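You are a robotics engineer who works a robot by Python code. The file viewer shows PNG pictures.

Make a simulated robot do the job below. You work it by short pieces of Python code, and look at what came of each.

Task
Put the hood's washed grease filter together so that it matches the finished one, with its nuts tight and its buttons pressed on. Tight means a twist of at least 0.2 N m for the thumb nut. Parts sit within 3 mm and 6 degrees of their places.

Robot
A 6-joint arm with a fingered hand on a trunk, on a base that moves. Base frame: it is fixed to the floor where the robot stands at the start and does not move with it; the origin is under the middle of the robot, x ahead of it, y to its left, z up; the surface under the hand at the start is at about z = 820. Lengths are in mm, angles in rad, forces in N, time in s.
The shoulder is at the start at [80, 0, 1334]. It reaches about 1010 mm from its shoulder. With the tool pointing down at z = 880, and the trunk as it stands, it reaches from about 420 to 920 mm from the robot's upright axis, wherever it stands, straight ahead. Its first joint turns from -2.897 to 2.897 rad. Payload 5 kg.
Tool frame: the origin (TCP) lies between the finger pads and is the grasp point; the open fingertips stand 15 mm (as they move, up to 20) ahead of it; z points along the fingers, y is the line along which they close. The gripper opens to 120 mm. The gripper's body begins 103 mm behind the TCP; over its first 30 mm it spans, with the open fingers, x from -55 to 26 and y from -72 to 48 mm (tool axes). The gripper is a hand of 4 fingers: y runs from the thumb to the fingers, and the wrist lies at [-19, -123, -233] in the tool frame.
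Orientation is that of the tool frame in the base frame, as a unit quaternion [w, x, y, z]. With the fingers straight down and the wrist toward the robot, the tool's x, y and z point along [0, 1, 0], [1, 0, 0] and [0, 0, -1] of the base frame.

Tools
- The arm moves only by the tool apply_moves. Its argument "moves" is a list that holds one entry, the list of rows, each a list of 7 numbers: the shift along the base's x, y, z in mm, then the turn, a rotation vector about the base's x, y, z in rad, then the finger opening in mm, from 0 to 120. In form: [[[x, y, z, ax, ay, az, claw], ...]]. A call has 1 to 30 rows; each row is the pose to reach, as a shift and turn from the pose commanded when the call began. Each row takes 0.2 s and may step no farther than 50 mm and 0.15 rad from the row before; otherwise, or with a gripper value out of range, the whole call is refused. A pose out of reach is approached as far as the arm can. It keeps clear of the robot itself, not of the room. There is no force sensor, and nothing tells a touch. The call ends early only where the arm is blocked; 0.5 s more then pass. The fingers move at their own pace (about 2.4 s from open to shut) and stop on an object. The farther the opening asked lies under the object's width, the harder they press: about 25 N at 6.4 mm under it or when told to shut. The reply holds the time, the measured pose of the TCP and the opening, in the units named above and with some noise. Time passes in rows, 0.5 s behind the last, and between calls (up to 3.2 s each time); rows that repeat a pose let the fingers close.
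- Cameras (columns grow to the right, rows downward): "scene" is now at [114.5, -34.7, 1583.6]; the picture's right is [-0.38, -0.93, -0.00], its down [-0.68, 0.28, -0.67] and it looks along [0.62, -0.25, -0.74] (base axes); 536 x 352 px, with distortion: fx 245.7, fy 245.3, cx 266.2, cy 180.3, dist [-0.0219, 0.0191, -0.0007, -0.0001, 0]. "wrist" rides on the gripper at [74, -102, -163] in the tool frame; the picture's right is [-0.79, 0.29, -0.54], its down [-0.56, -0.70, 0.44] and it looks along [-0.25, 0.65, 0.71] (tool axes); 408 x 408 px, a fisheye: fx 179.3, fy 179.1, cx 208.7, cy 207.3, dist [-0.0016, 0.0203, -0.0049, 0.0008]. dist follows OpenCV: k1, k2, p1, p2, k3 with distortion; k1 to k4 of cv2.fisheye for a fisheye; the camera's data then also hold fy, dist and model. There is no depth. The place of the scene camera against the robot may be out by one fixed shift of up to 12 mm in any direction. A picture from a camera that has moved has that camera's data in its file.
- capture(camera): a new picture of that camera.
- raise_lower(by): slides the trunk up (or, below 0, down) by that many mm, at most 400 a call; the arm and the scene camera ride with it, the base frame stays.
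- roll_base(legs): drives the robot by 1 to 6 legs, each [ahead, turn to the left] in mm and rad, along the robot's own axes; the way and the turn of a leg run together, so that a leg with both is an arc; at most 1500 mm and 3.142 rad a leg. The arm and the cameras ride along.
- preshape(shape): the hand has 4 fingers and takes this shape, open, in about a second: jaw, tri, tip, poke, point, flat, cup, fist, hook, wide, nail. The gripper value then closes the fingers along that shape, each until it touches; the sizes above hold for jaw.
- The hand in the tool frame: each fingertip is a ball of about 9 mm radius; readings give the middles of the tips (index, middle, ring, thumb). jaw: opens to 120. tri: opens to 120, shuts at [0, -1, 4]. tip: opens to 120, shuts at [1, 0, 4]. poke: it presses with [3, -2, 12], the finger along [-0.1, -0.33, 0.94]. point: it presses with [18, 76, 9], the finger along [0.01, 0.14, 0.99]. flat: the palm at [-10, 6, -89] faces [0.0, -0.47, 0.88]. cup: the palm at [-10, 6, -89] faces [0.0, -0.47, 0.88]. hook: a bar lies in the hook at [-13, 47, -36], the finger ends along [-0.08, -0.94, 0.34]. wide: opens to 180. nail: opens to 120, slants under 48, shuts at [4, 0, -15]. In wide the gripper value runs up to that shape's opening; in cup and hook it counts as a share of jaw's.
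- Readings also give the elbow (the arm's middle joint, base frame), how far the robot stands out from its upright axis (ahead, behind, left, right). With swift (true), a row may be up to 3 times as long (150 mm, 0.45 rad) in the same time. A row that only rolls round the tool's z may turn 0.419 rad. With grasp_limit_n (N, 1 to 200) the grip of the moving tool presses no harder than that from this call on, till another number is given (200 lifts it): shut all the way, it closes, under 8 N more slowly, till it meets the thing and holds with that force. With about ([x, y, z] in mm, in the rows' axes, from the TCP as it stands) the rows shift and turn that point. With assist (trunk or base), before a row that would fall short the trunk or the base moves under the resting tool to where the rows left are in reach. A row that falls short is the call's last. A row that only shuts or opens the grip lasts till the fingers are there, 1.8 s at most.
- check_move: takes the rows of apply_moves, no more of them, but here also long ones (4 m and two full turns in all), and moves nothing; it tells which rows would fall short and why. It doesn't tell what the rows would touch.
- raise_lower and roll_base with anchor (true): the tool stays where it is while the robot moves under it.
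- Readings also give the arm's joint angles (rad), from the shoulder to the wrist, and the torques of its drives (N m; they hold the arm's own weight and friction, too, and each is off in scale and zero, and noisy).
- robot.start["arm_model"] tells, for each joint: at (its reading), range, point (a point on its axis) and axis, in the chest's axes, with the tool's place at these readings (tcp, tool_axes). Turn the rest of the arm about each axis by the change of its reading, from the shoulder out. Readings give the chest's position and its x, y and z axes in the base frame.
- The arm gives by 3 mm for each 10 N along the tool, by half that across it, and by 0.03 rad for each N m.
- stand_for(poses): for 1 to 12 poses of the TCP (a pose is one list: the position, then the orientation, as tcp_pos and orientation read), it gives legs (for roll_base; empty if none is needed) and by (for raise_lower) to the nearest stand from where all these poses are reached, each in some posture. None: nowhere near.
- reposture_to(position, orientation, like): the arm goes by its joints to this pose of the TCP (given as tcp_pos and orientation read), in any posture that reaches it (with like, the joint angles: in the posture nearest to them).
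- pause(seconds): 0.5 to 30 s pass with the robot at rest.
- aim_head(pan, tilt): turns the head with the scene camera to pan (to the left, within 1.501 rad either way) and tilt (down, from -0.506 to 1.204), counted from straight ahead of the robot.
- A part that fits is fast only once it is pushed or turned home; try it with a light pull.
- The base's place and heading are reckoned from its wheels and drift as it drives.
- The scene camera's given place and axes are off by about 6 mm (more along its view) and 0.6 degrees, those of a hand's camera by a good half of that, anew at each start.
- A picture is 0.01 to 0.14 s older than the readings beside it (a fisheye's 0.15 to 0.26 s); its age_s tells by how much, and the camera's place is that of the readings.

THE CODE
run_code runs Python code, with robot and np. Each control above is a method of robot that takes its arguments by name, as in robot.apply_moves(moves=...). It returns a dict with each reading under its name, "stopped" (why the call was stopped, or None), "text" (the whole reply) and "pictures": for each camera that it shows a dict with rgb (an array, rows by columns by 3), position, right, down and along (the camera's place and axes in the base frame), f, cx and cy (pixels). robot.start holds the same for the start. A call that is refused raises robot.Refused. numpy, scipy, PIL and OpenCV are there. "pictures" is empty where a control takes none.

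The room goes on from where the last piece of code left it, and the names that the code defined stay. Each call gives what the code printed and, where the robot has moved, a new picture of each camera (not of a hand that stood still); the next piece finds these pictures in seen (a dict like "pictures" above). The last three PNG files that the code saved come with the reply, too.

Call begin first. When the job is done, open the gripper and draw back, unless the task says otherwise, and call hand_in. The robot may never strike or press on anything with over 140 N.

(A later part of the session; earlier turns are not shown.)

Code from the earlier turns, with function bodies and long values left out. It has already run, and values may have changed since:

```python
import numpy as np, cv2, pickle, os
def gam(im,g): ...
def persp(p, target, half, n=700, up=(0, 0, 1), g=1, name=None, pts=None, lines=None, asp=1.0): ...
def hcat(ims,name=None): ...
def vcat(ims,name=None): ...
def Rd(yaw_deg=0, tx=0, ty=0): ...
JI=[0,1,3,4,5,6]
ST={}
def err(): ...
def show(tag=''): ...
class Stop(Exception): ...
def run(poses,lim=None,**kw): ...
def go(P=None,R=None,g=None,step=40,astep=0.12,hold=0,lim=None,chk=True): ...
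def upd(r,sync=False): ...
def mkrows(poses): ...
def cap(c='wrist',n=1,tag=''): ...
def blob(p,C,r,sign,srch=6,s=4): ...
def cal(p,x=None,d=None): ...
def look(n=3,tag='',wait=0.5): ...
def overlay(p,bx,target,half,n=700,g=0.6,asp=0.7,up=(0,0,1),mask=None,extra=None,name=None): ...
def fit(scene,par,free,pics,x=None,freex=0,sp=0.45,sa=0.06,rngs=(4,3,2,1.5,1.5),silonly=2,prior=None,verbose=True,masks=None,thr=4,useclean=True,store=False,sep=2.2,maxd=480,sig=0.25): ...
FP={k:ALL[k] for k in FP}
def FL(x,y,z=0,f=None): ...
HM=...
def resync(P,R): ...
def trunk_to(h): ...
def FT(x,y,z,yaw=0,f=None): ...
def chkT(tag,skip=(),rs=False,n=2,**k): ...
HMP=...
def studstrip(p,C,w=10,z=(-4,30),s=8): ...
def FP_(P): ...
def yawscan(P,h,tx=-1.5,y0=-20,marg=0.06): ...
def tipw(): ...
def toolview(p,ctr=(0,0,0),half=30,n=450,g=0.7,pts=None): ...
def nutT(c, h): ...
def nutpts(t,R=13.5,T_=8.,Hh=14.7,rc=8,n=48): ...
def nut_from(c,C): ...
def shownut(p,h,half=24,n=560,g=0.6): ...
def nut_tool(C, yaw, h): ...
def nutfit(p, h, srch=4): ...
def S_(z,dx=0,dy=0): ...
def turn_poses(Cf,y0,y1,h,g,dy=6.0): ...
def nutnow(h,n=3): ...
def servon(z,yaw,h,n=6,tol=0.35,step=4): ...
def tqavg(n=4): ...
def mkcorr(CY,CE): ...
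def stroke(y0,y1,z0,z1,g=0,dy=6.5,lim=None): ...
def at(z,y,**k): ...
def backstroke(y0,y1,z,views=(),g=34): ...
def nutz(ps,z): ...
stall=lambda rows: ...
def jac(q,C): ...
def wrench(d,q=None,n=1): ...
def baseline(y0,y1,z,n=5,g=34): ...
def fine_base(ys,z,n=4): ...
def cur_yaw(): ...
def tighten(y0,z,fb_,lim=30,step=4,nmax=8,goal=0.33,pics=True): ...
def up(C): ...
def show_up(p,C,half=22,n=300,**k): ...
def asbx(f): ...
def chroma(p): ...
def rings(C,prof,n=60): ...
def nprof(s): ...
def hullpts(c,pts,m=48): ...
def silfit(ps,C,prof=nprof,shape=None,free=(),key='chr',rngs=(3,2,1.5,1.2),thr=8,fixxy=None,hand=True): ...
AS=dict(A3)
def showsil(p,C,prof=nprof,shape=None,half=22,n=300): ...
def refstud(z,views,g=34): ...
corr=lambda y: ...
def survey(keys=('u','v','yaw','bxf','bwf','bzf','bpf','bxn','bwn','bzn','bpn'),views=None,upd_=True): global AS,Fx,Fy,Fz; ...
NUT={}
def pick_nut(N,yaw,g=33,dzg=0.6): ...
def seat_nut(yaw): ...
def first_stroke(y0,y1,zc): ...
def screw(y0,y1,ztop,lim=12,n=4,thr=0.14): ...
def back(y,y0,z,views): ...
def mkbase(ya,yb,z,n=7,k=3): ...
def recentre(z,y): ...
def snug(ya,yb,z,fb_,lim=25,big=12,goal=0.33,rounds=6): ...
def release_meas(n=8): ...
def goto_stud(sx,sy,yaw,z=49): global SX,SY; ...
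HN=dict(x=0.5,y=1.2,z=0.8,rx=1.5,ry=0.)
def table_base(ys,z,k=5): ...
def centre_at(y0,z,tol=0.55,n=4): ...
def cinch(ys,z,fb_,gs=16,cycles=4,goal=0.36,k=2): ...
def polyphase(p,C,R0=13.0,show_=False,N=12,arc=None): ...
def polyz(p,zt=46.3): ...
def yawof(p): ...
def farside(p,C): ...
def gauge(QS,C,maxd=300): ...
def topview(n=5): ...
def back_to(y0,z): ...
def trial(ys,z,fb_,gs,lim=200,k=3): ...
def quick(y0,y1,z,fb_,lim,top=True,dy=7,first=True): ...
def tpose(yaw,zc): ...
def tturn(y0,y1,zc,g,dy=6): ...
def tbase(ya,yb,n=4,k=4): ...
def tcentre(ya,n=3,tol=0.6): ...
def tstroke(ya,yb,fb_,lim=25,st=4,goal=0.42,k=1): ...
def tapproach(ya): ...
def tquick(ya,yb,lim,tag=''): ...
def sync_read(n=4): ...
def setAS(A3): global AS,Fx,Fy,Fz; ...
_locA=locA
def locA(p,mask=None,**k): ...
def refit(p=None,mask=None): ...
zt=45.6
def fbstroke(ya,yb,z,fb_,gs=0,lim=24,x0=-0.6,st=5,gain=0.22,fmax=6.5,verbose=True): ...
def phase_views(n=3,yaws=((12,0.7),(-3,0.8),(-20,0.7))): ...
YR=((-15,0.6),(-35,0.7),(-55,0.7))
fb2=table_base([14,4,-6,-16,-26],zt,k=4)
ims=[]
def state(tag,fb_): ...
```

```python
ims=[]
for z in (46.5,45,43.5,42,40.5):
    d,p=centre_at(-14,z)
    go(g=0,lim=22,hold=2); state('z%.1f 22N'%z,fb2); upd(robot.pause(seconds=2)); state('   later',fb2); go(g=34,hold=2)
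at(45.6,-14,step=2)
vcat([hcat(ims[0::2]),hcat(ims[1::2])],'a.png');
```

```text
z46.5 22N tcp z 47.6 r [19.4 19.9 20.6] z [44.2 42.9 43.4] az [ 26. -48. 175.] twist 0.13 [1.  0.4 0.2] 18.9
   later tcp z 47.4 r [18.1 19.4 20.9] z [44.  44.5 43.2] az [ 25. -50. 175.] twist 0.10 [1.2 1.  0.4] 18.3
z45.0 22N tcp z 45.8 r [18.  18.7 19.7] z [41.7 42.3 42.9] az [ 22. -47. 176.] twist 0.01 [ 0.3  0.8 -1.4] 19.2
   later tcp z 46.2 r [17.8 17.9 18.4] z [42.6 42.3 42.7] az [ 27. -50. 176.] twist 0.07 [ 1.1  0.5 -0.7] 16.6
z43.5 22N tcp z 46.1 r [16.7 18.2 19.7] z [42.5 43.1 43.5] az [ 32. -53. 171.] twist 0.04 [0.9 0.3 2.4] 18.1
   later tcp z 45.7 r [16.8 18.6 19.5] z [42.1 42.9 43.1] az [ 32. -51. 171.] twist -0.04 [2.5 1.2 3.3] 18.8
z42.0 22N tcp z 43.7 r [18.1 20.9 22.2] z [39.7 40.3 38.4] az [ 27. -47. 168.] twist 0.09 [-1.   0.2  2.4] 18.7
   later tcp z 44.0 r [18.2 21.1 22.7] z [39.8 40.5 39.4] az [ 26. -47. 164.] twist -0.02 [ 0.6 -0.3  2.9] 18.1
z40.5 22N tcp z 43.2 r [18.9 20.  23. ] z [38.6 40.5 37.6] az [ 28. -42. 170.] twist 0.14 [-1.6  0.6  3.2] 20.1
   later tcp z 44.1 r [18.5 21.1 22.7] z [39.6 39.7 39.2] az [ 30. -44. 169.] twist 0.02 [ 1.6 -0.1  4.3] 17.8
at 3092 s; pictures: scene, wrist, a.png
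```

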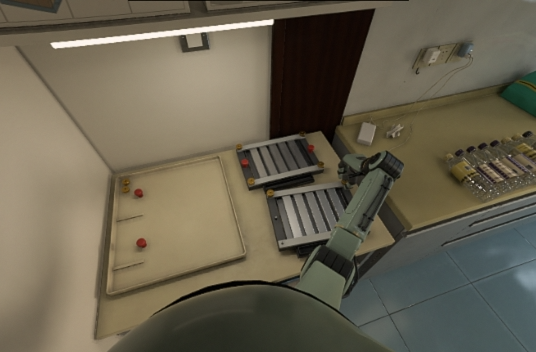

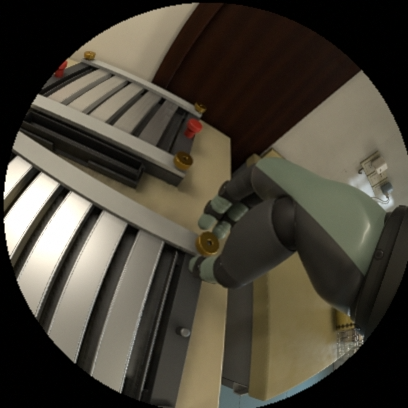

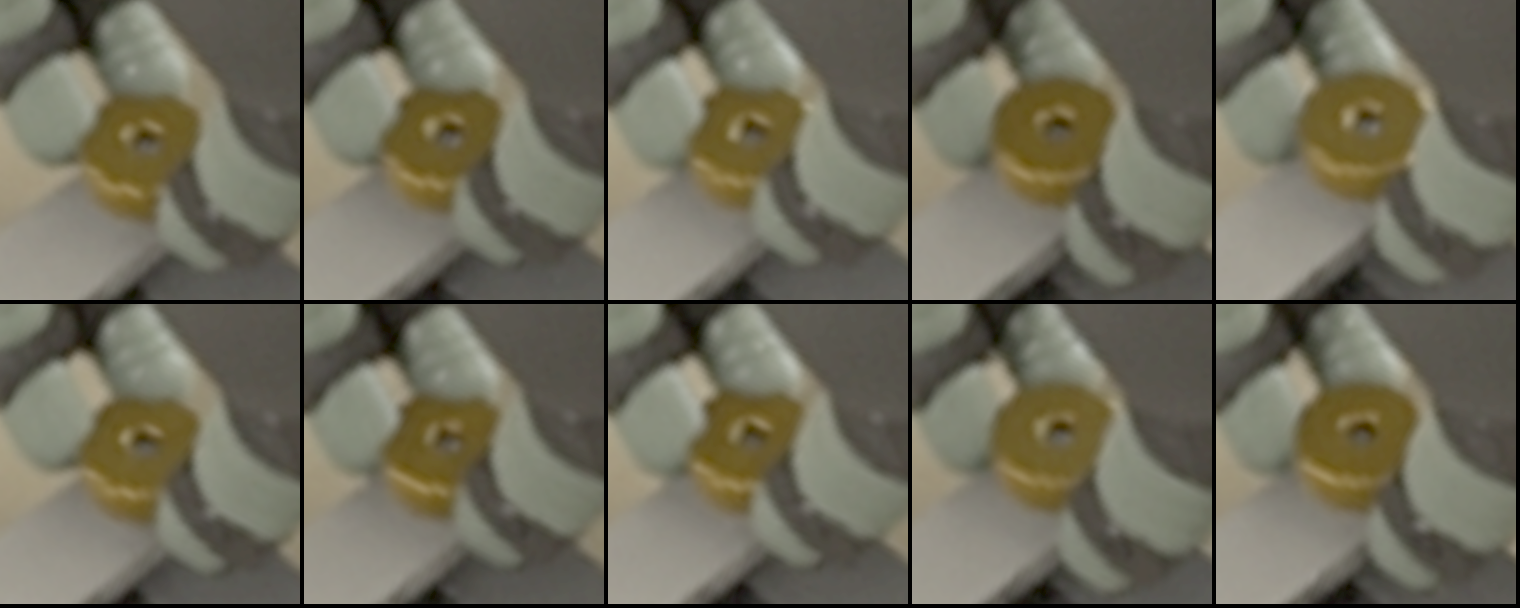

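```python
go(ST['cP']+[0,0,70],step=12); go((860,-150,960),Rd(0),step=35); go((930,80,950),Rd(25),step=35); trunk_to(1258); upd(robot.preshape(shape='tip'))
def chkT2(tag,rs=False):
    # fix against the tray only (the work frame has moved)
    return chkT(tag,(),rs=rs)
go((1040,215,910),Rd(35),g=31,step=25); p=chkT('v',(),rs=True); print(ST['tips'])
for nm in 'BC': print(nm,NUT[nm],blob(cal(p),NUT[nm],2.5,-1,5))
def pinch_nut(N,yaw=45,g=31,back=1.0):
    Rg=Rd(yaw,-1.5); N=np.array(N,float); o=-(Rg@np.array([0.3,back,0]))*[1,1,0]
    go(N+o+[0,0,45],Rg,g=g,step=15); p=chkT('45',(),rs=True)
    go(N+o+[0,0,20],Rg,step=6); p1=chkT('20',(),rs=True)
    b_,s=blob(cal(p1),N,2.5,-1,5); print('hole',b_,s)
    if s<4 or np.linalg.norm(b_-N)>3: raise Stop('nut not there')
    N=(N+b_)/2
    go(N+o+[0,0,8],Rg,step=3); p=chkT('8',())
    go(N+o+[0,0,3.5],Rg,step=2); p=chkT('3.5',())
    if cal(p)['P'][2]-ST['cP'][2]>1.5: raise Stop('blocked')
    go(N+o+[0,0,0.6],Rg,step=1.5); p2=chkT('low',())
    go(g=0,lim=8,hold=3); pc=chkT('closed',()); b_,s=blob(cal(pc),N,2.5,-1,4); h=nut_from(cal(pc),b_); print(h,s,ST['tips'][[0,3]].ravel())
    go(ST['cP']+[-1,-1,10],step=3); go(ST['cP']+[-5,-5,40],step=10); pl=look(n=4); h2,s=nutfit(pl,h); print(h2['x'],h2['y'],s,ST['gap'])
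    hcat([shownut(p2,nut_from(cal(p2),N),n=450,half=45),shownut(pc,h,n=450),shownut(pl,h2,n=450)],'a.png')
    return h2
HP=pinch_nut(NUT['B'])
```

```text
v 855 at [1040.53  214.96  910.88] vis-cmd [ 0.53 -0.04  0.88] [-0.1  -0.1  -0.22] tq [28.91  8.43] gap 31.0
[[  0.9  23.3   4.6]
 [-11.3  -3.8 -55.2]
 [-32.6  -7.9 -64.8]
 [  0.3 -26.1   3.3]]
B [1070.21  280.26  841.4 ] (array([1071.22,  280.41,  841.4 ]), np.float64(15.493814679454722))
C [1109.74  280.35  841.4 ] (array([1111.24,  280.07,  841.4 ]), np.float64(13.954061361633777))
45 856 at [1070.03  279.69  886.7 ] vis-cmd [0.32 0.35 0.3 ] [ 0.03  0.04 -0.01] tq [31.44  8.42] gap 31.0
20 857 at [1069.59  279.03  861.52] vis-cmd [-0.12 -0.31  0.12] [ 0.06  0.01 -0.03] tq [32.22  8.83] gap 31.0
hole [1071.81  280.7   841.4 ] 11.27490611445327
8 858 at [1069.88  279.61  849.76] vis-cmd [-0.63  0.05  0.36] [ 0.03 -0.03 -0.02] tq [31.69  8.77] gap 31.0
3.5 859 at [1070.14  279.59  844.62] vis-cmd [-0.37  0.03 -0.28] [ 0.06 -0.04 -0.03] tq [31.74  9.31] gap 31.0
low 860 at [1070.48  279.5   842.63] vis-cmd [-0.03 -0.06  0.63] [-0.02  0.04 -0.02] tq [31.24  8.64] gap 31.1
closed 861 at [1070.39  279.47  842.64] vis-cmd [-0.13 -0.08  0.64] [-0.02  0.04 -0.02] tq [31.15  8.9 ] gap 21.5
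{'x': np.float64(-0.5518174000165014), 'y': np.float64(-0.793237228339903), 'z': np.float64(1.2213657738404353), 'rx': np.float64(1.4551890794597677), 'ry': np.float64(-0.013203282164559096)} 7.2475776827043745 [  1.   19.1   5.    0.3 -21.6   3.4]
-0.675032002472193 -0.7270196404034408 7.829513312488803 21.3
at 3119 s; pictures: scene, wrist, a.png
```

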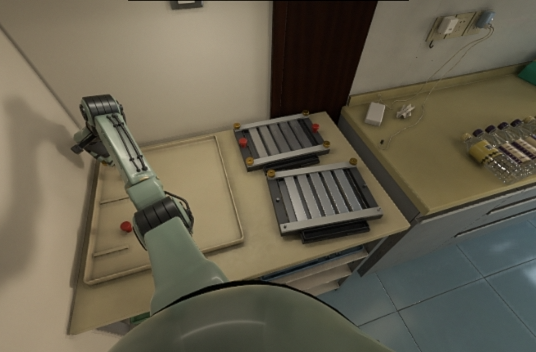

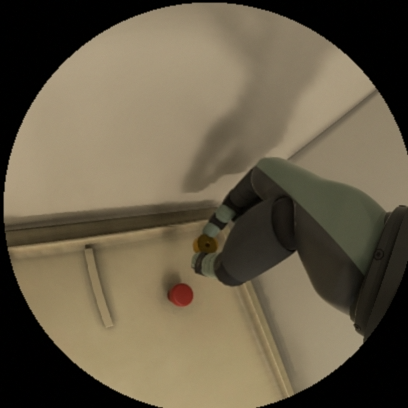

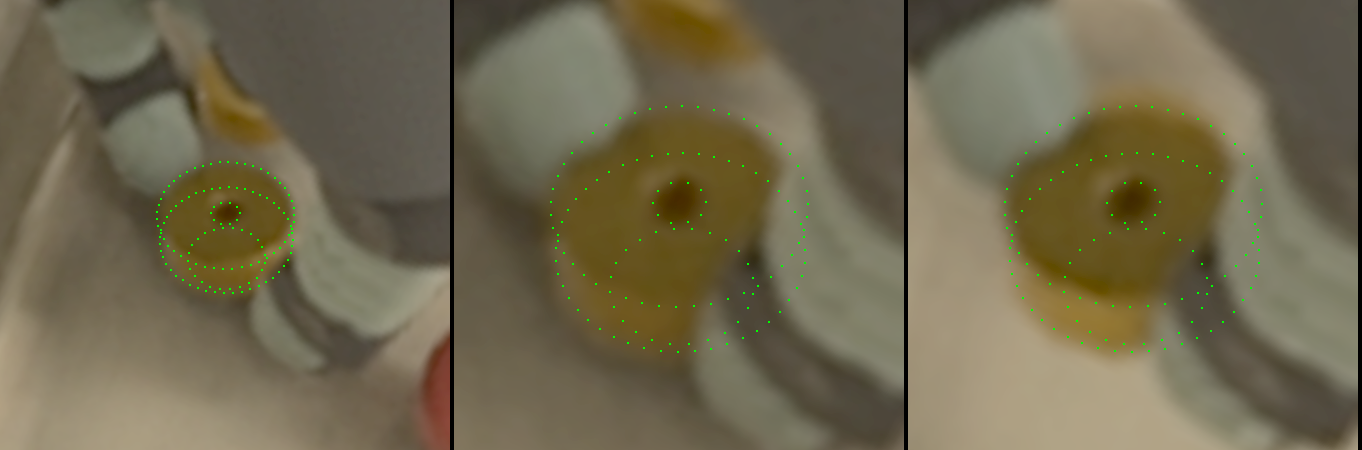

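```python
def setdown(C,h,yaw=30):
    C=np.array(C,float); go(*nut_tool(C+[0,0,60],yaw,h),step=25); go(*nut_tool(C+[0,0,12],yaw,h),step=10); p=chkT('12',(),rs=True)
    go(*nut_tool(C+[0,0,3],yaw,h),step=3); go(*nut_tool(C+[0,0,-0.2],yaw,h),step=1.5); p=chkT('down',())
    go(g=33,hold=2); go(ST['cP']+[0,0,10],step=4); go(ST['cP']+[0,0,35],step=12); p=chkT('up',()); b_,s=blob(cal(p),C,2.5,-1,5); print('set at',b_,s); return b_
go(ST['cP']+[-10,-10,20],step=15)
NUT['B']=setdown((930,60,841.4),HP)
go((1080,240,915),Rd(42,-1.5),g=29.5,step=25)
HP=pinch_nut((1110.8,280.4,841.4),yaw=44,g=29.5,back=1.2)
```

```text
12 863 at [929.6  61.  853.3] vis-cmd [-0.67  0.07 -1.34] [0.32 0.27 0.27] tq [21.34  7.56] gap 20.9
down 864 at [930.78  60.07 842.28] vis-cmd [ 0.51 -0.86 -0.16] [ 0.19 -0.21 -0.23] tq [20.93  7.37] gap 20.9
up 865 at [929.59  60.09 887.24] vis-cmd [-0.68 -0.84 -0.2 ] [ 0.11 -0.18 -0.2 ] tq [21.26  6.65] gap 30.7
set at [928.63  59.93 841.4 ] 12.127003995498768
45 866 at [1110.15  279.14  888.01] vis-cmd [ 0.   -0.21  1.61] [-0.17 -0.38 -0.45] tq [33.26  8.98] gap 27.6
20 867 at [1110.48  279.46  861.36] vis-cmd [ 0.34  0.11 -0.04] [-0.04  0.18  0.09] tq [33.26  9.05] gap 27.6
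hole [1110.86  279.78  841.4 ] 8.529056362068374
8 868 at [1108.91  279.14  848.04] vis-cmd [-1.26  0.1  -1.36] [-0.07  0.15  0.14] tq [33.56  9.31] gap 27.6
3.5 869 at [1110.04  278.12  843.59] vis-cmd [-0.14 -0.92 -1.31] [0.01 0.12 0.07] tq [33.55  8.88] gap 27.6
low 870 at [1109.91  278.77  842.37] vis-cmd [-0.27 -0.27  0.37] [-0.08  0.23  0.09] tq [31.52  7.36] gap 27.6
closed 871 at [1109.57  278.59  841.91] vis-cmd [-0.6  -0.44 -0.09] [-0.12  0.25  0.06] tq [32.5  7.7] gap 21.4
{'x': np.float64(0.26907890068827134), 'y': np.float64(-2.2290876718030654), 'z': np.float64(0.45789070853751945), 'rx': np.float64(1.2358670073735658), 'ry': np.float64(-0.08598211813919976)} 5.843503564176846 [  0.9  17.3   4.8   0.1 -22.6   2.7]
0.2663281380275464 -2.168903631935777 6.87939008659222 21.4
at 3146 s; pictures: scene, wrist, a.png
```

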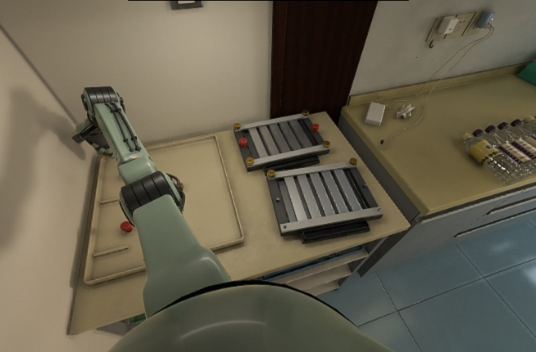

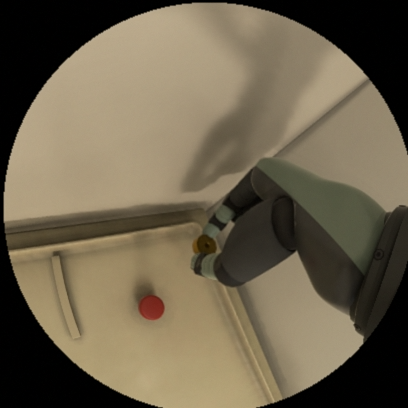

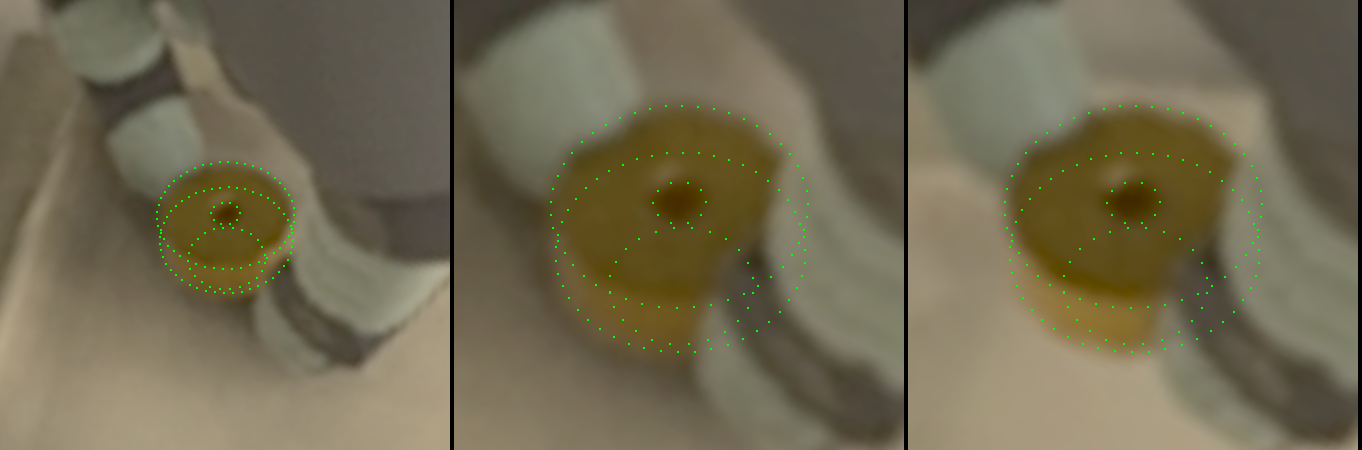

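```python
go(ST['cP']+[-15,-15,20],step=15); go((950,120,950),Rd(30,-1.5),step=30); go((850,0,950),Rd(20,-1.5),step=30); trunk_to(1500)
SX,SY=-1,1; HN=dict(HP); print(yawscan(S_(50),1500))
go(*nut_tool(S_(115),10,HN),step=30); p=look(n=3); refit(p,HMP)
go(*nut_tool(S_(90),48,HN),step=20); p,P,R,hh,e,s=nutnow(HN); print(P-ST['cP'],hh); resync(P,R); HN.update(x=hh['x'],y=hh['y'])
im=persp(cal(p),S_(55),50,600,g=0.7,pts=[S_(44.5),S_(32.3)]); hcat([shownut(p,HN,n=450),im],'b.png')
zc,e=seat_nut(48)
```

```text
[(-120, 4), (70, 4)]
refit: support 0.75 {'u': 1.18, 'v': -0.35, 'yaw': 0.1}
[-0.41 -1.52 -0.09] {'x': np.float64(0.6665236889543706), 'y': np.float64(-1.724053463044342), 'z': np.float64(0.45789070853751945), 'rx': np.float64(1.2358670073735658), 'ry': np.float64(-0.08598211813919976)}
servo 875 [-0.12  0.85 62.62] inhand 0.68 -1.75 [11.37  8.03]
servo 876 [-0.16  0.14 62.28] inhand 0.64 -1.75 [10.75  7.59]
zc 60.5 [-0.13  0.12 60.35] inhand 0.64 -1.70 [ 0.91 10.68  7.72  1.2  -0.34  0.  ] 17.6
zc 58.5 [-0.44 -0.32 58.63] inhand 0.68 -1.87 [ 0.05 11.23  7.82  1.38 -0.25  0.04] 17.5
zc 56.5 [-0.   -0.32 56.79] inhand 0.20 -1.79 [ 0.61 11.54  7.78  1.47 -0.28 -0.04] 18.4
zc 54.5 [ 0.9  -0.84 55.32] inhand 0.01 -1.71 [ 0.52 11.08  7.75  1.33 -0.09 -0.15] 18.5
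zc 52.7 [-0.73 -0.45 52.85] inhand 0.70 -2.16 [ 0.54 12.35  7.78  1.46  0.11 -0.11] 18.9
zc 51.6 [-0.56 -0.34 52.7 ] inhand 0.49 -2.21 [-0.28 10.89  6.46  1.48 -0.17  0.01] 19.0
at 3170 s; pictures: scene, wrist, b.png, a.png
```

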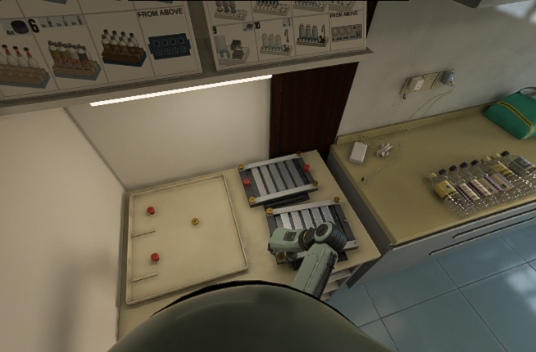

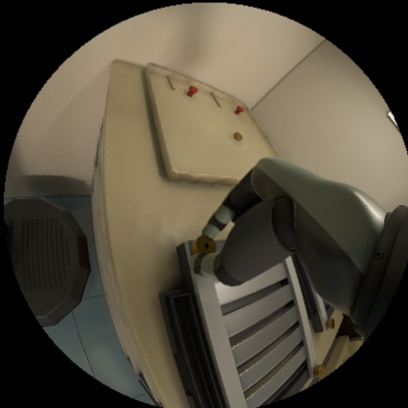

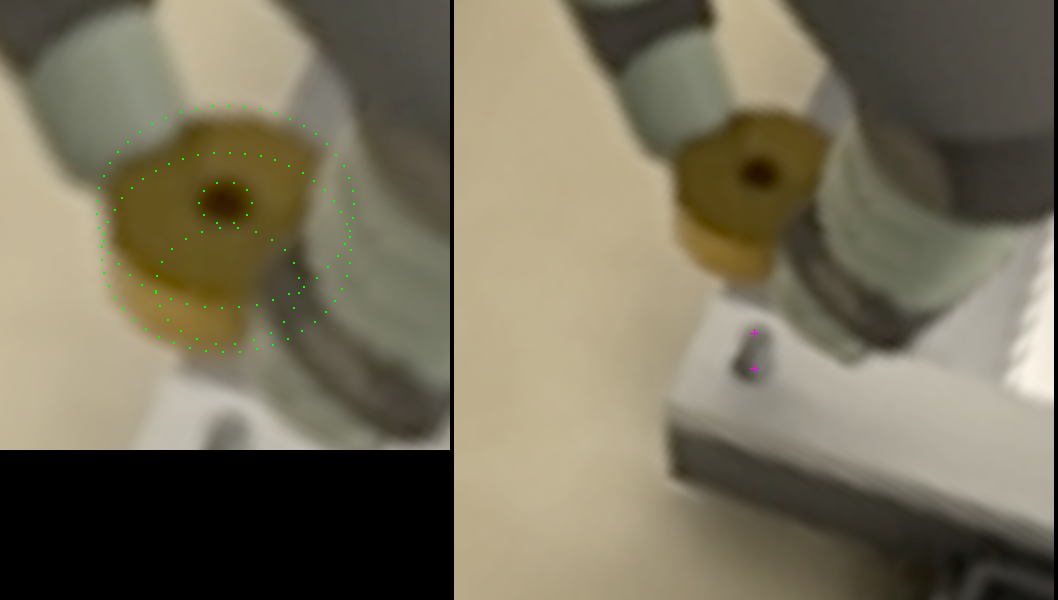

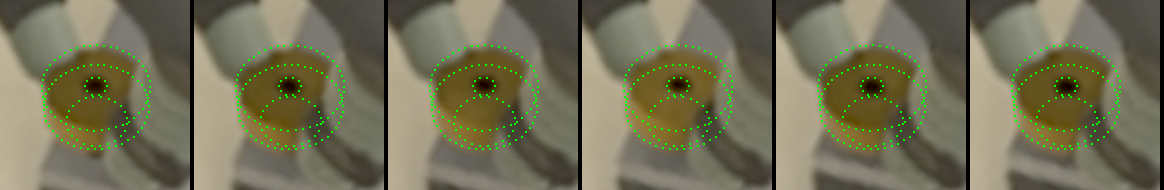

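```python
at(50.8,48,step=1); p,P,R,hh,e,s=nutnow(HN); print(e,ST['tq'][JI])
Y0,Y1=52,-112
y,z=first_stroke(48,Y1,50.8)
HN=dict(x=0.4,y=-0.8,z=0.6,rx=1.5,ry=0.)
ps,E=refstud(z,(Y1,-70,-30,10,Y0)); resync(ST['cP']+E.mean(0)*0.7,ST['cR'])
print(FP_(silfit(ps,S_(50.5))[0]),nutz(ps,50.5))
hcat([persp(cal(q),S_(45),22,300,g=0.7) for q in ps],'a.png');
```

```text
[-0.32 -0.17 52.26] [ 0.22 10.34  6.26  1.1  -0.1  -0.06]
-5 zc 50.65 [-0.21 -0.13 51.01] inhand 0.08 -1.66 [ 0.65  4.95  7.25  0.6   0.72 -0.06] 19.4
-59 zc 50.50 [-0.44 -0.19 50.71] inhand -0.10 -1.72 [ 0.52  3.81  7.2   0.47  0.7  -0.05] 19.5
-112 zc 50.36 [-0.39 -0.2  50.76] inhand -0.16 -1.69 [ 0.8   4.21  7.66  0.66  0.73 -0.07] 18.9
pull: rose 1.1 of 3, force [ 0.2 -0.4  4.5]
-112 [ 3.3  0.8 -0.8] read [ 2.   0.3 -0.5] yaw 98.55
-70 [3.  0.6 0.7] read [2.9 0.8 0. ] yaw 98.69
-30 [3.2 0.2 0.5] read [ 3.3  0.7 -1.4] yaw 98.94
10 [ 3.3  0.5 -0.9] read [ 3.6  0.2 -2. ] yaw 72.23
52 [ 3.7 -0.5 -1.8] read [ 3.7 -0.7 -2.8] yaw 30.71
[-98.04 145.95  50.49] (array([-0.02, -0.28, 51.02]), np.float64(0.4))
at 3189 s; pictures: scene, wrist, a.png
```

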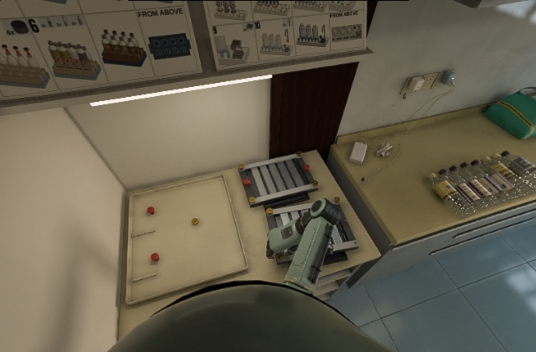

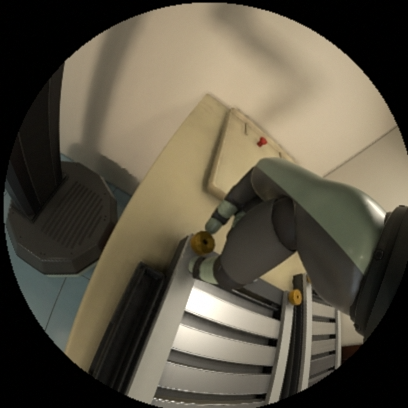

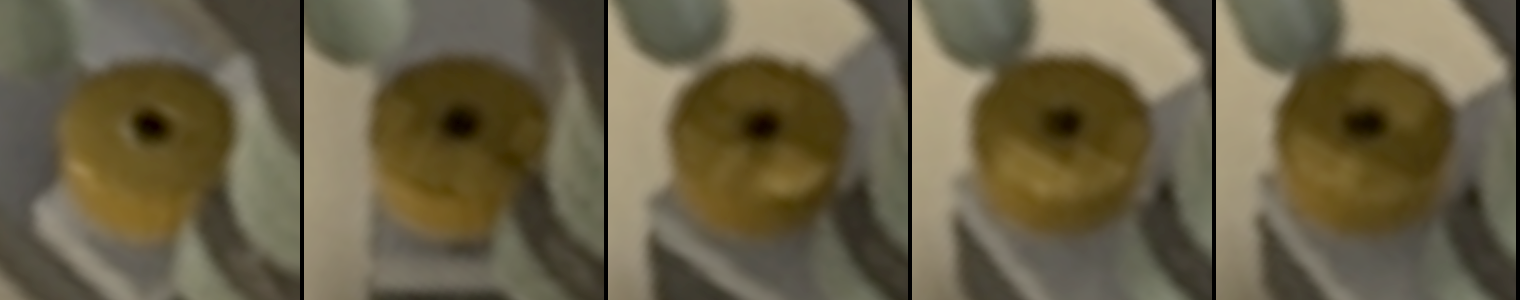

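```python
print(ST['r']['text'][-600:])
p=look(n=3); P,R=_locA(p,mask=HM); resync(P,R); print(cur_yaw(),FP_(P)); show()
_run=run
def run(poses,lim=None,**kw):
    r=None
    for i in range(0,len(poses),30):
        r=_run(poses[i:i+30],lim,**kw); e,a=err()
        if np.linalg.norm(a)>3 or np.linalg.norm(e)>9 or 'short' in r['text']:
            print('SHORT?',e,a,r['text'][-500:]); raise Stop('short')
    return r
ps=turn_poses(lambda y,s:S_(51),cur_yaw(),-112,HN,34,dy=7)
print(robot.check_move(moves=[mkrows(ps)])['text'])
```

```text
rientation: [0.007, 0.169, 0.986, 0.01]
finger_gap: 35.6
shape: tip
fingertips: [[0.4, 27.0, 4.8], [-10.2, -4.1, -56.1], [-33.1, -7.6, -64.7], [0.5, -27.1, 3.7]]
joint angles: [0.731, 0.173, 0.0, 1.504, 0.602, -2.018, -2.016]
joint torques: [0.85, 14.45, -0.85, 6.72, 0.9, -0.86, -0.05]
elbow: [395.3, -204.7, 1104.7]
trunk travel left (down, up): [-780.0, 60.0]
robot x, y, heading: [253.4, -96.9, -0.223]
stands out: [475.0, 296.0, 338.0, 367.0]
chest position: [253.6, -98.6, 1499.1]
chest axes: [[0.9753, -0.2208, 0.0], [0.2208, 0.9753, 0.0001], [0.0, -0.0001, 1.0]]
head pan, tilt: [-0.3, 0.901]
82.70811613962111 [-93.58 146.42  49.96]
 P [ 679.73 -219.59  871.5 ] err [-0.1  -0.14 -0.96] [-0.29 -0.33 -0.06] gap 35.6 q [ 0.73  0.17  1.5   0.6  -2.02 -2.01] el [ 429. -117. 1105.]
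would fall short: row 15, 16, 17, 18, 19, 20, 21, 22, 23, 24, 25, 26, 27, 28 (row 15: the arm would meet the robot's body; short by 0.0 mm and 0.14 rad; another posture of the arm reaches the last pose; with assist the robot looks for a place from which the rows are in reach)
fingertips at the last pose, as now bent (base frame): [[601.0, -378.0, 868.0], [609.0, -346.0, 928.0], [593.0, -330.0, 937.0], [629.0, -334.0, 869.0]]
at 3189 s; pictures: scene, wrist
```

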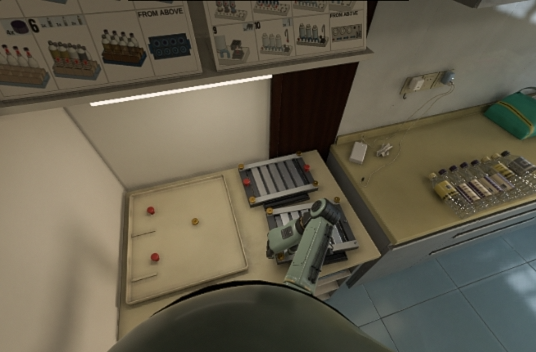

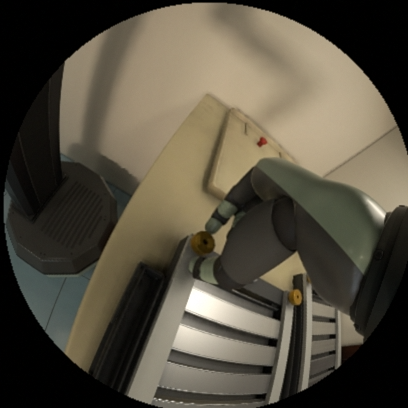

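```python
at(51,70,step=2,astep=0.05)
def spin(y0,y1,z,n,lim=9,chk=4,dy=7.5):
    for i in range(n):
        if i%chk==0:
            d,p=centre_at(y0,z)
        go(g=0,lim=lim,hold=1); dz=abs(y1-y0)/360
        stroke(y0,y1,z,z-dz,dy=dy); z-=dz; g1=ST['gap']; t=ST['tips'][[0,3],0].copy(); j6=ST['tq'][6]
        go(g=34,hold=1); stroke(y1,y0,z,z,g=34,dy=8)
        print('%.1f(g%.0f x%.0f,%.0f J%.2f)'%(z,g1,*t,j6),end=' ')
    print(); return z
def height(z,views):
    ps,E=[],[]
    for yy in views:
        stroke(cur_yaw(),yy+1e-3,z,z,g=34,dy=7.5); p=look(n=3); P,R=locA(p,mask=HM); ps.append(p)
    X=silfit(ps,S_(z+0.3),fixxy=(0.05,10))[0]; print('gauge',FP_(X),'hole',nutz(ps,z)[0]); return ps
Y0,Y1=66,-10; z=50.7
z=spin(Y0,Y1,z,6); ps=height(z,(-10,28,66))
z=spin(Y0,Y1,z,6); ps=height(z,(-10,28,66))
hcat([persp(cal(q),S_(45),22,300,g=0.7) for q in ps],'a.png');
```

```text
50.5(g24 x2,-1 J0.14) 50.3(g23 x2,-0 J0.12) 50.1(g23 x1,-1 J0.09) 49.9(g24 x1,-1 J0.27) 49.6(g21 x2,0 J0.00) 49.4(g20 x2,-0 J0.00) 
gauge [-98.   146.    49.29] hole [-0.1  -0.43 49.55]
49.2(g21 x1,0 J0.14) 49.0(g21 x2,-0 J0.01) 48.8(g21 x1,-0 J-0.16) 48.6(g22 x1,0 J-0.07) 48.4(g22 x2,0 J0.09) 48.2(g19 x2,-0 J0.06) 
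gauge [-98.   146.    48.17] hole [ 0.26 -0.35 48.55]
at 3322 s; pictures: scene, wrist, a.png
```

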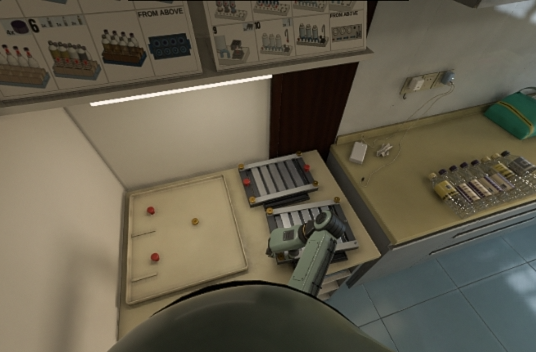

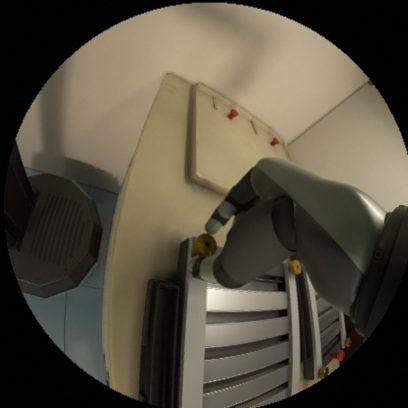

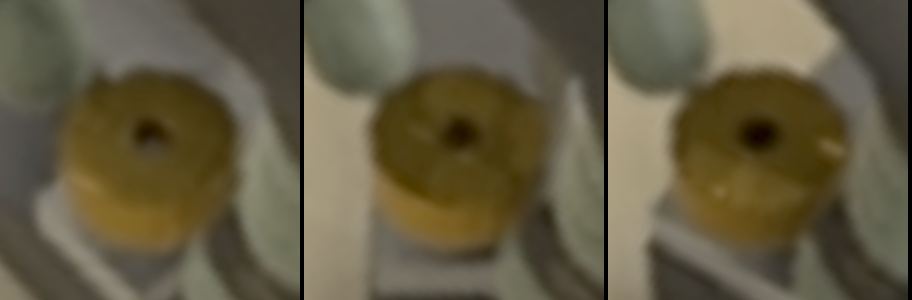

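```python
z=spin(Y0,Y1,z,2)
go(ST['cP']+[0,0,60],step=12); go((800,-60,950),Rd(30,-1.5),step=35); trunk_to(1440); go((915,45,900),Rd(25,-1.5),g=33,step=30); p=chkT('v',(),rs=True)
NUT['B']=blob(cal(p),NUT['B'],2.5,-1,6)[0]; print(NUT['B'])
HP=pinch_nut(NUT['B'],yaw=25,g=33,back=-0.5)
print(yawscan(FL(-98,-146,50),1440))
```

```text
48.0(g20 x2,0 J0.05) 47.7(g11 x1,7 J-0.43) 
would fall short: row 5 (row 5: joint 5 at its end (1 is at the shoulder); short by 5.0 mm and 0.0 rad; the last pose is in reach with the trunk moved by 50.0 mm; with assist the robot looks for a place from which the rows are in reach)
fingertips at the last pose, as now bent (base frame): [[630.0, -334.0, 925.0], [620.0, -365.0, 986.0], [636.0, -382.0, 995.0], [594.0, -374.0, 925.0]]
Traceback (most recent call last):
  File "code224", line 2, in <module>
    go(ST['cP']+[0,0,60],step=12); go((800,-60,950),Rd(30,-1.5),step=35); trunk_to(1440); go((915,45,900),Rd(25,-1.5),g=33,step=30); p=chkT('v',(),rs=True)
    ~~^^^^^^^^^^^^^^^^^^^^^^^^^^^
Stop: check
at 3342 s; pictures: scene, wrist
```

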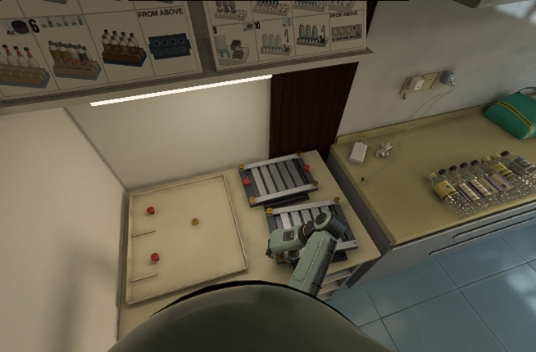

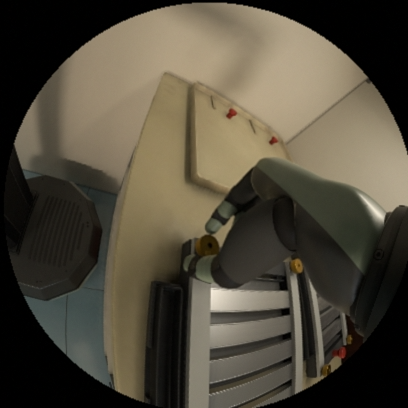

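```python
print(ST['tips'][[0,3]],ST['tq'][JI],ST['P']-ST['cP'])
p0=look(n=3)
run(turn_poses(lambda y,s:S_(z+4*s),66,45,HN,34,dy=5)); print(ST['tips'][[0,3]],ST['P']-ST['cP'])
go(ST['cP']+[0,0,12],step=3); go(ST['cP']+[0,0,35],step=10); print(ST['tips'][[0,3]])
go(FL(-60,60,110),Rd(-10),step=30); p=look(n=3); refit(p)
hcat([toolview(p0,half=50,n=500),overlay(cal(p),asbx(AS),FL(-60,120,30),90,700,g=0.7)],'a.png');
```

```text
[[  0.4  26.1   4.8]
 [  6.4 -27.2   4.1]] [ 0.02 17.92  8.32  1.94  1.2  -0.61] [-2.78  0.61 -1.07]
[[  0.4  26.1   4.8]
 [ -0.5 -26.8   5. ]] [-1.03  0.59 -1.77]
[[  0.4  26.1   4.8]
 [  0.5 -28.    4.3]]
refit: support 0.69 {'u': 0.06, 'v': 1.05, 'yaw': -0.12}
at 3350 s; pictures: scene, wrist, a.png
```

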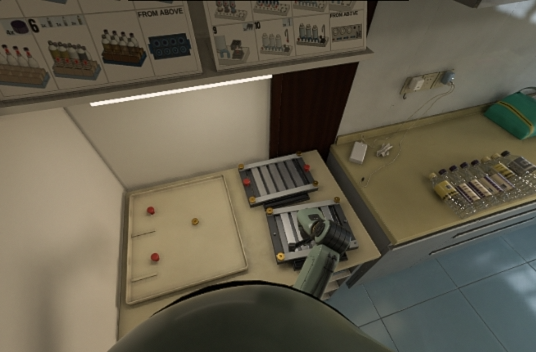

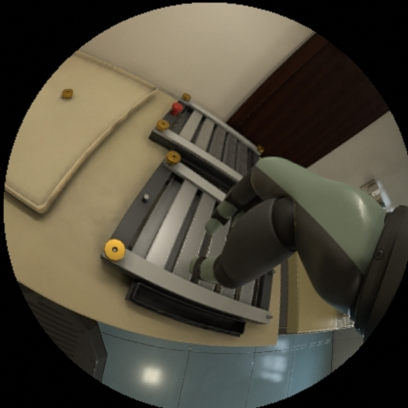

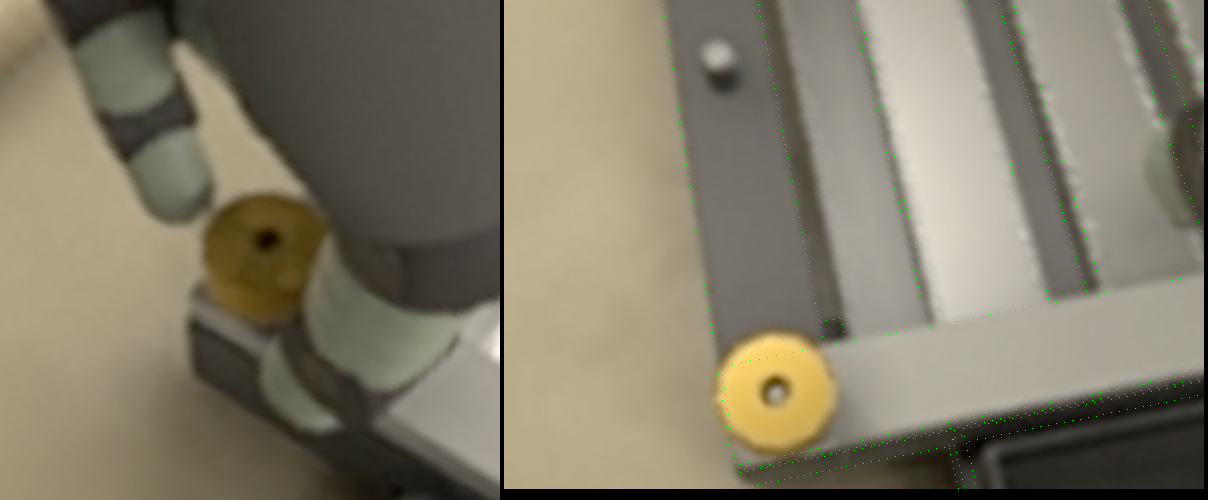

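```python
go((800,-60,950),Rd(20,-1.5),step=35); trunk_to(1440); go((915,45,900),Rd(25,-1.5),g=33,step=30); p=chkT('v',(),rs=True)
NUT['B']=blob(cal(p),NUT['B'],2.5,-1,6)[0]; print(NUT['B'])
HP=pinch_nut(NUT['B'],yaw=25,g=33,back=-0.5)
go((800,-150,950),Rd(0,-1.5),step=30); SX,SY=-1,-1; HN=dict(HP)
go(*nut_tool(S_(115),0,HN),step=30); p=look(n=3); refit(p,HMP)
go(*nut_tool(S_(90),35,HN),step=20); p,P,R,hh,e,s=nutnow(HN); print(P-ST['cP'],hh); resync(P,R); HN.update(x=hh['x'],y=hh['y'])
for ya,yb in ((35,60),(35,-150)):
    ps=turn_poses(lambda y,s:S_(50),ya,yb,HN,0,dy=7); print(robot.check_move(moves=[mkrows(ps)])['text'][:250])
hcat([shownut(p,HN,n=450),persp(cal(p),S_(55),50,600,g=0.7,pts=[S_(44.5),S_(32.3)])],'b.png');
```

```text
v 913 at [914.29  44.39 898.27] vis-cmd [-0.71 -0.61 -1.73] [-0.61  0.12 -0.1 ] tq [17.79  9.6 ] gap 32.4
[929.07  60.89 841.4 ]
45 914 at [930.2   61.26 885.95] vis-cmd [ 0.55  0.43 -0.45] [-0.16 -0.04 -0.01] tq [18.47  9.2 ] gap 32.4
20 915 at [928.94  61.05 861.12] vis-cmd [-0.71  0.22 -0.28] [-0.17  0.04 -0.04] tq [18.45  8.93] gap 32.4
hole [928.37  60.66 841.4 ] 10.275113147785675
8 916 at [929.38  60.14 849.84] vis-cmd [ 0.08 -0.58  0.44] [ 0.4  -0.09 -0.03] tq [18.19  9.46] gap 32.4
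3.5 917 at [930.04  59.61 845.25] vis-cmd [ 0.74 -1.11  0.35] [ 0.47 -0.05 -0.06] tq [18.28  8.75] gap 32.4
low 918 at [929.67  59.8  842.23] vis-cmd [ 0.37 -0.92  0.23] [ 0.47 -0.02 -0.04] tq [18.41  9.06] gap 32.7
closed 919 at [929.94  59.9  842.07] vis-cmd [ 0.64 -0.81  0.07] [ 0.53 -0.07 -0.06] tq [19.41  9.03] gap 22.8
{'x': np.float64(0.17730400487447112), 'y': np.float64(-0.1432144052809601), 'z': np.float64(0.665970154584995), 'rx': np.float64(1.7852681527502867), 'ry': np.float64(-0.4561583828273509)} 6.09977470540554 [  0.8  19.7   4.6   0.2 -21.2   3.6]
0.17848686614001963 -0.08625132362593035 9.137871630595793 22.6
refit: support 0.80 {'u': -0.24, 'v': 0.67, 'yaw': -0.08}
[0.36 0.86 0.04] {'x': np.float64(0.47927123493214197), 'y': np.float64(-0.11525220401462377), 'z': np.float64(0.665970154584995), 'rx': np.float64(1.7852681527502867), 'ry': np.float64(-0.4561583828273509)}
every row is in reach
fingertips at the last pose, as now bent (base frame): [[535.0, -616.0, 870.0], [527.0, -643.0, 943.0], [542.0, -659.0, 952.0], [508.0, -647.0, 870.0]]
would fall short: row 27 (row 27: the arm is stretched; short by 1.0 mm and 2.164 rad; another posture of the arm reaches the last pose; with assist the robot looks for a place from which the rows are in reach)
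fingertips at the last pose, as now ben
at 3376 s; pictures: scene, wrist, a.png, b.png
```

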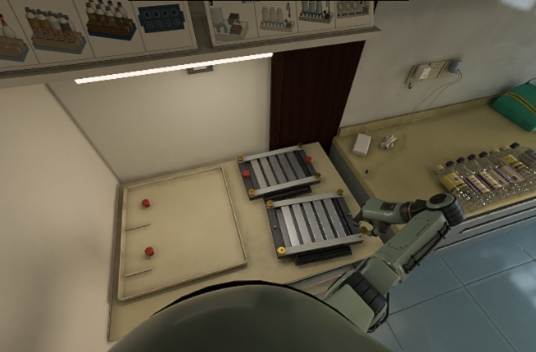

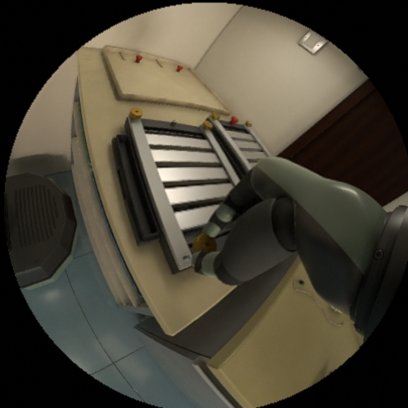

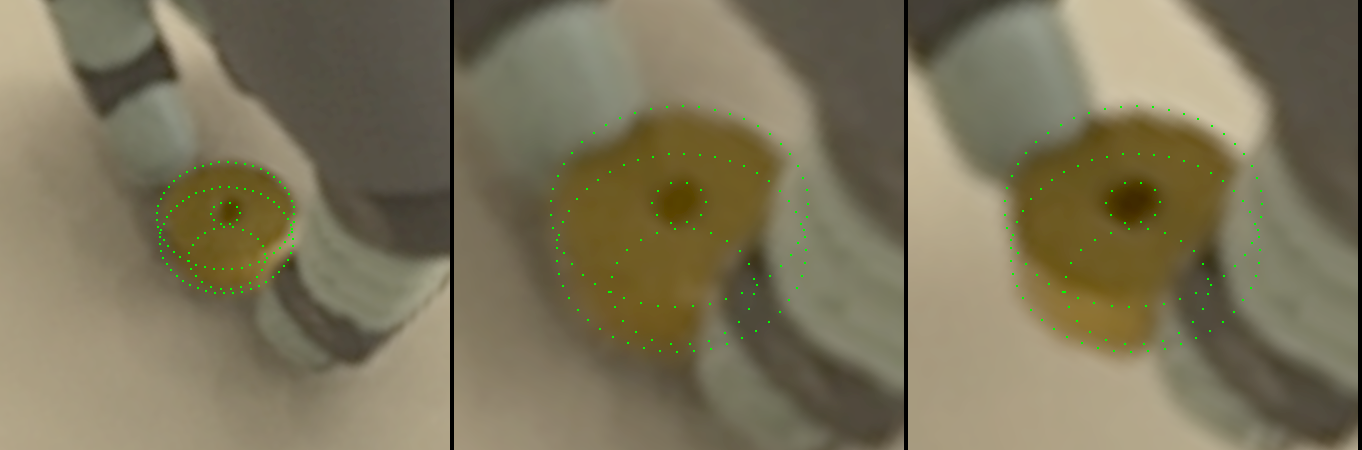

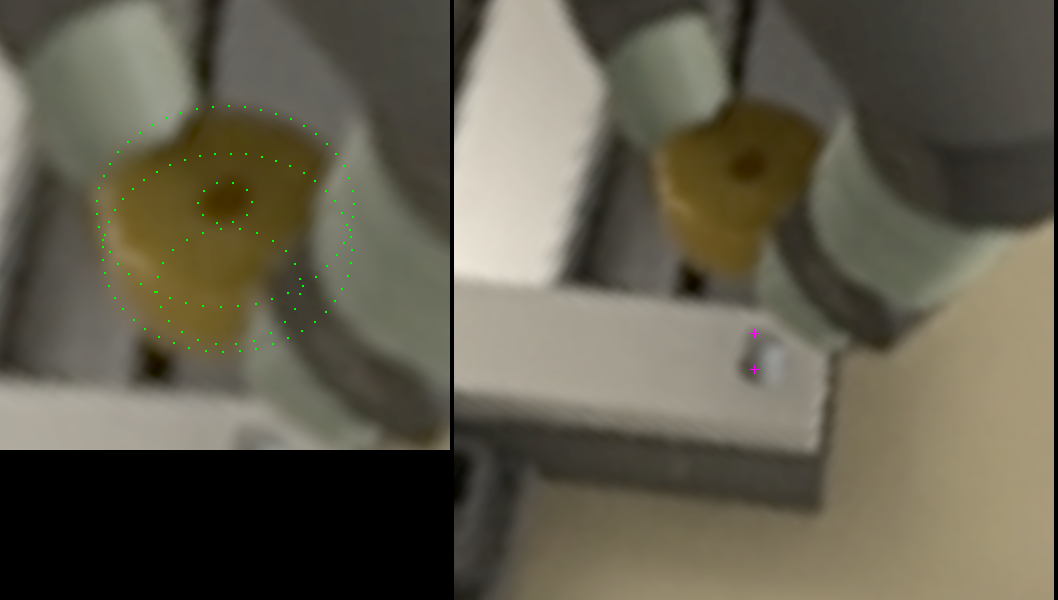

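```python
QS=[p]
for yy in (-20,-75,-125):
    stroke(cur_yaw(),yy,90,90,g=0,dy=7.5); QS.append(look(n=4))
for q in QS: q.pop('d',None)
A3,_,Dd=fit(asbx,AS,['u','v','yaw','bxn','bwn','bzn','bpn'],QS,rngs=(3,2,1.5,1.2),silonly=0,masks=[HMP]*4,thr=5,sep=1.5,store=True,verbose=2); setAS(A3)
ims=[]
for q in QS:
    im,r,_=studstrip(q,S_(32.3),w=12,z=(-6,18),s=14); im=gam(im,0.8).copy()
    for k in (168-40,168+40): im[::6,k]=(255,0,255)
    im[int(18*14),::4]=(0,255,0); im[int((18-12.2)*14),::4]=(0,255,0); ims.append(im)
hcat(ims,'a.png');
```

```text
u=755.75(0.25) v=-373.87(0.24) yaw=-6.55(0.04) bxn=-97.29(0.10) bwn=0.01(0.05) bzn=32.17(0.21) bpn=0.10(0.10)
922 484 0.15 [ 0.18 -0.27 -0.12  0.01  0.   -0.02]
923 802 0.13 [-0.42 -0.24  0.35  0.12  0.02  0.03]
924 527 0.12 [-0.08  0.34 -0.15  0.06 -0.01  0.  ]
925 620 0.14 [ 0.32  0.17 -1.1  -0.04  0.   -0.01]
D rms [0.28 0.26 0.52 0.06 0.01 0.02] med 0.13674587010822942
at 3384 s; pictures: scene, wrist, a.png
```

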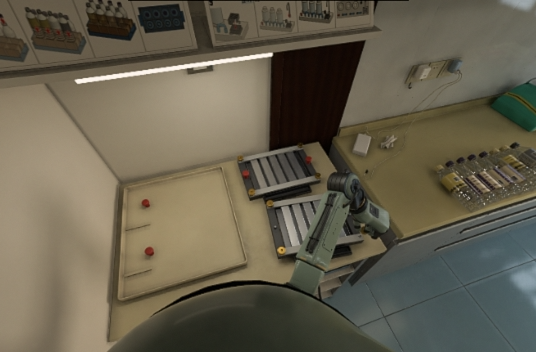

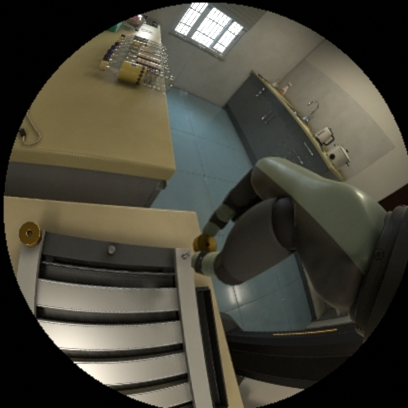

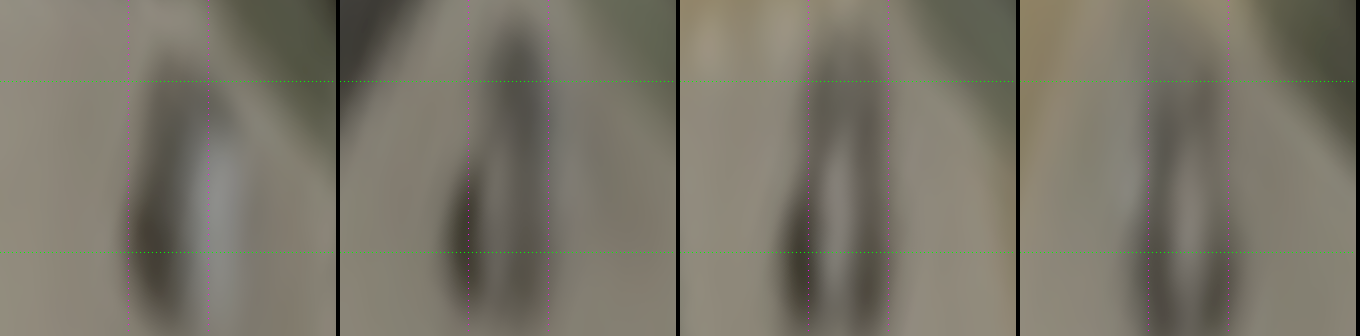

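```python
SOFF={(-1,-1):(0,-1.0)}
def S_(z,dx=0,dy=0):
    o=SOFF.get((SX,SY),(0,0)); return FL(98*SX+dx+o[0],146*SY+dy+o[1],z)
stroke(cur_yaw(),30,90,75,g=0,dy=7.5)
zc,e=seat_nut(30)
```

```text
servo 926 [-0.96 -1.5  62.88] inhand 0.45 -0.60 [23.76  7.93]
servo 927 [ 0.52  0.32 62.62] inhand 0.73 -0.36 [24.24  7.36]
servo 928 [-0.54  0.09 62.26] inhand 0.49 -0.60 [24.28  7.21]
servo 929 [-0.9   0.73 62.25] inhand 1.24 -0.61 [24.04  7.5 ]
servo 930 [ 0.21  0.19 63.02] inhand 1.16 -0.65 [23.85  7.58]
zc 60.5 [ 0.33 -0.23 61.1 ] inhand 1.04 -0.73 [ 0.34 23.92  7.63  1.23 -0.55  0.  ] 21.9
zc 58.5 [ 0.54 -0.86 59.25] inhand 0.71 -0.73 [ 0.8  23.28  7.38  1.25 -0.55 -0.02] 21.9
zc 56.5 [-0.23 -1.01 56.37] inhand 0.60 -1.28 [ 0.11 23.82  7.17  1.4  -0.42  0.  ] 22.1
zc 54.5 [ 0.07 -0.64 55.19] inhand 0.34 -1.12 [-0.63 23.53  7.21  1.53 -0.5  -0.03] 22.8
zc 52.7 [-1.34 -0.24 52.14] inhand 1.45 -1.71 [-0.56 24.54  7.91  1.82 -0.08 -0.06] 22.2
zc 51.6 [-1.22 -0.42 51.88] inhand 1.30 -1.68 [-0.06 24.42  7.95  1.71  0.01 -0.09] 22.2
zc 50.6 [-0.96 -0.35 51.31] inhand 1.02 -1.33 [ 0.11 22.45  6.93  1.16 -0.22 -0.15] 22.2
zc 49.8 [-0.81 -0.55 51.24] inhand 0.74 -1.53 [-1.09 21.69  7.04  1.52 -0.16 -0.01] 22.5
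at 3403 s; pictures: scene, wrist, a.png
```

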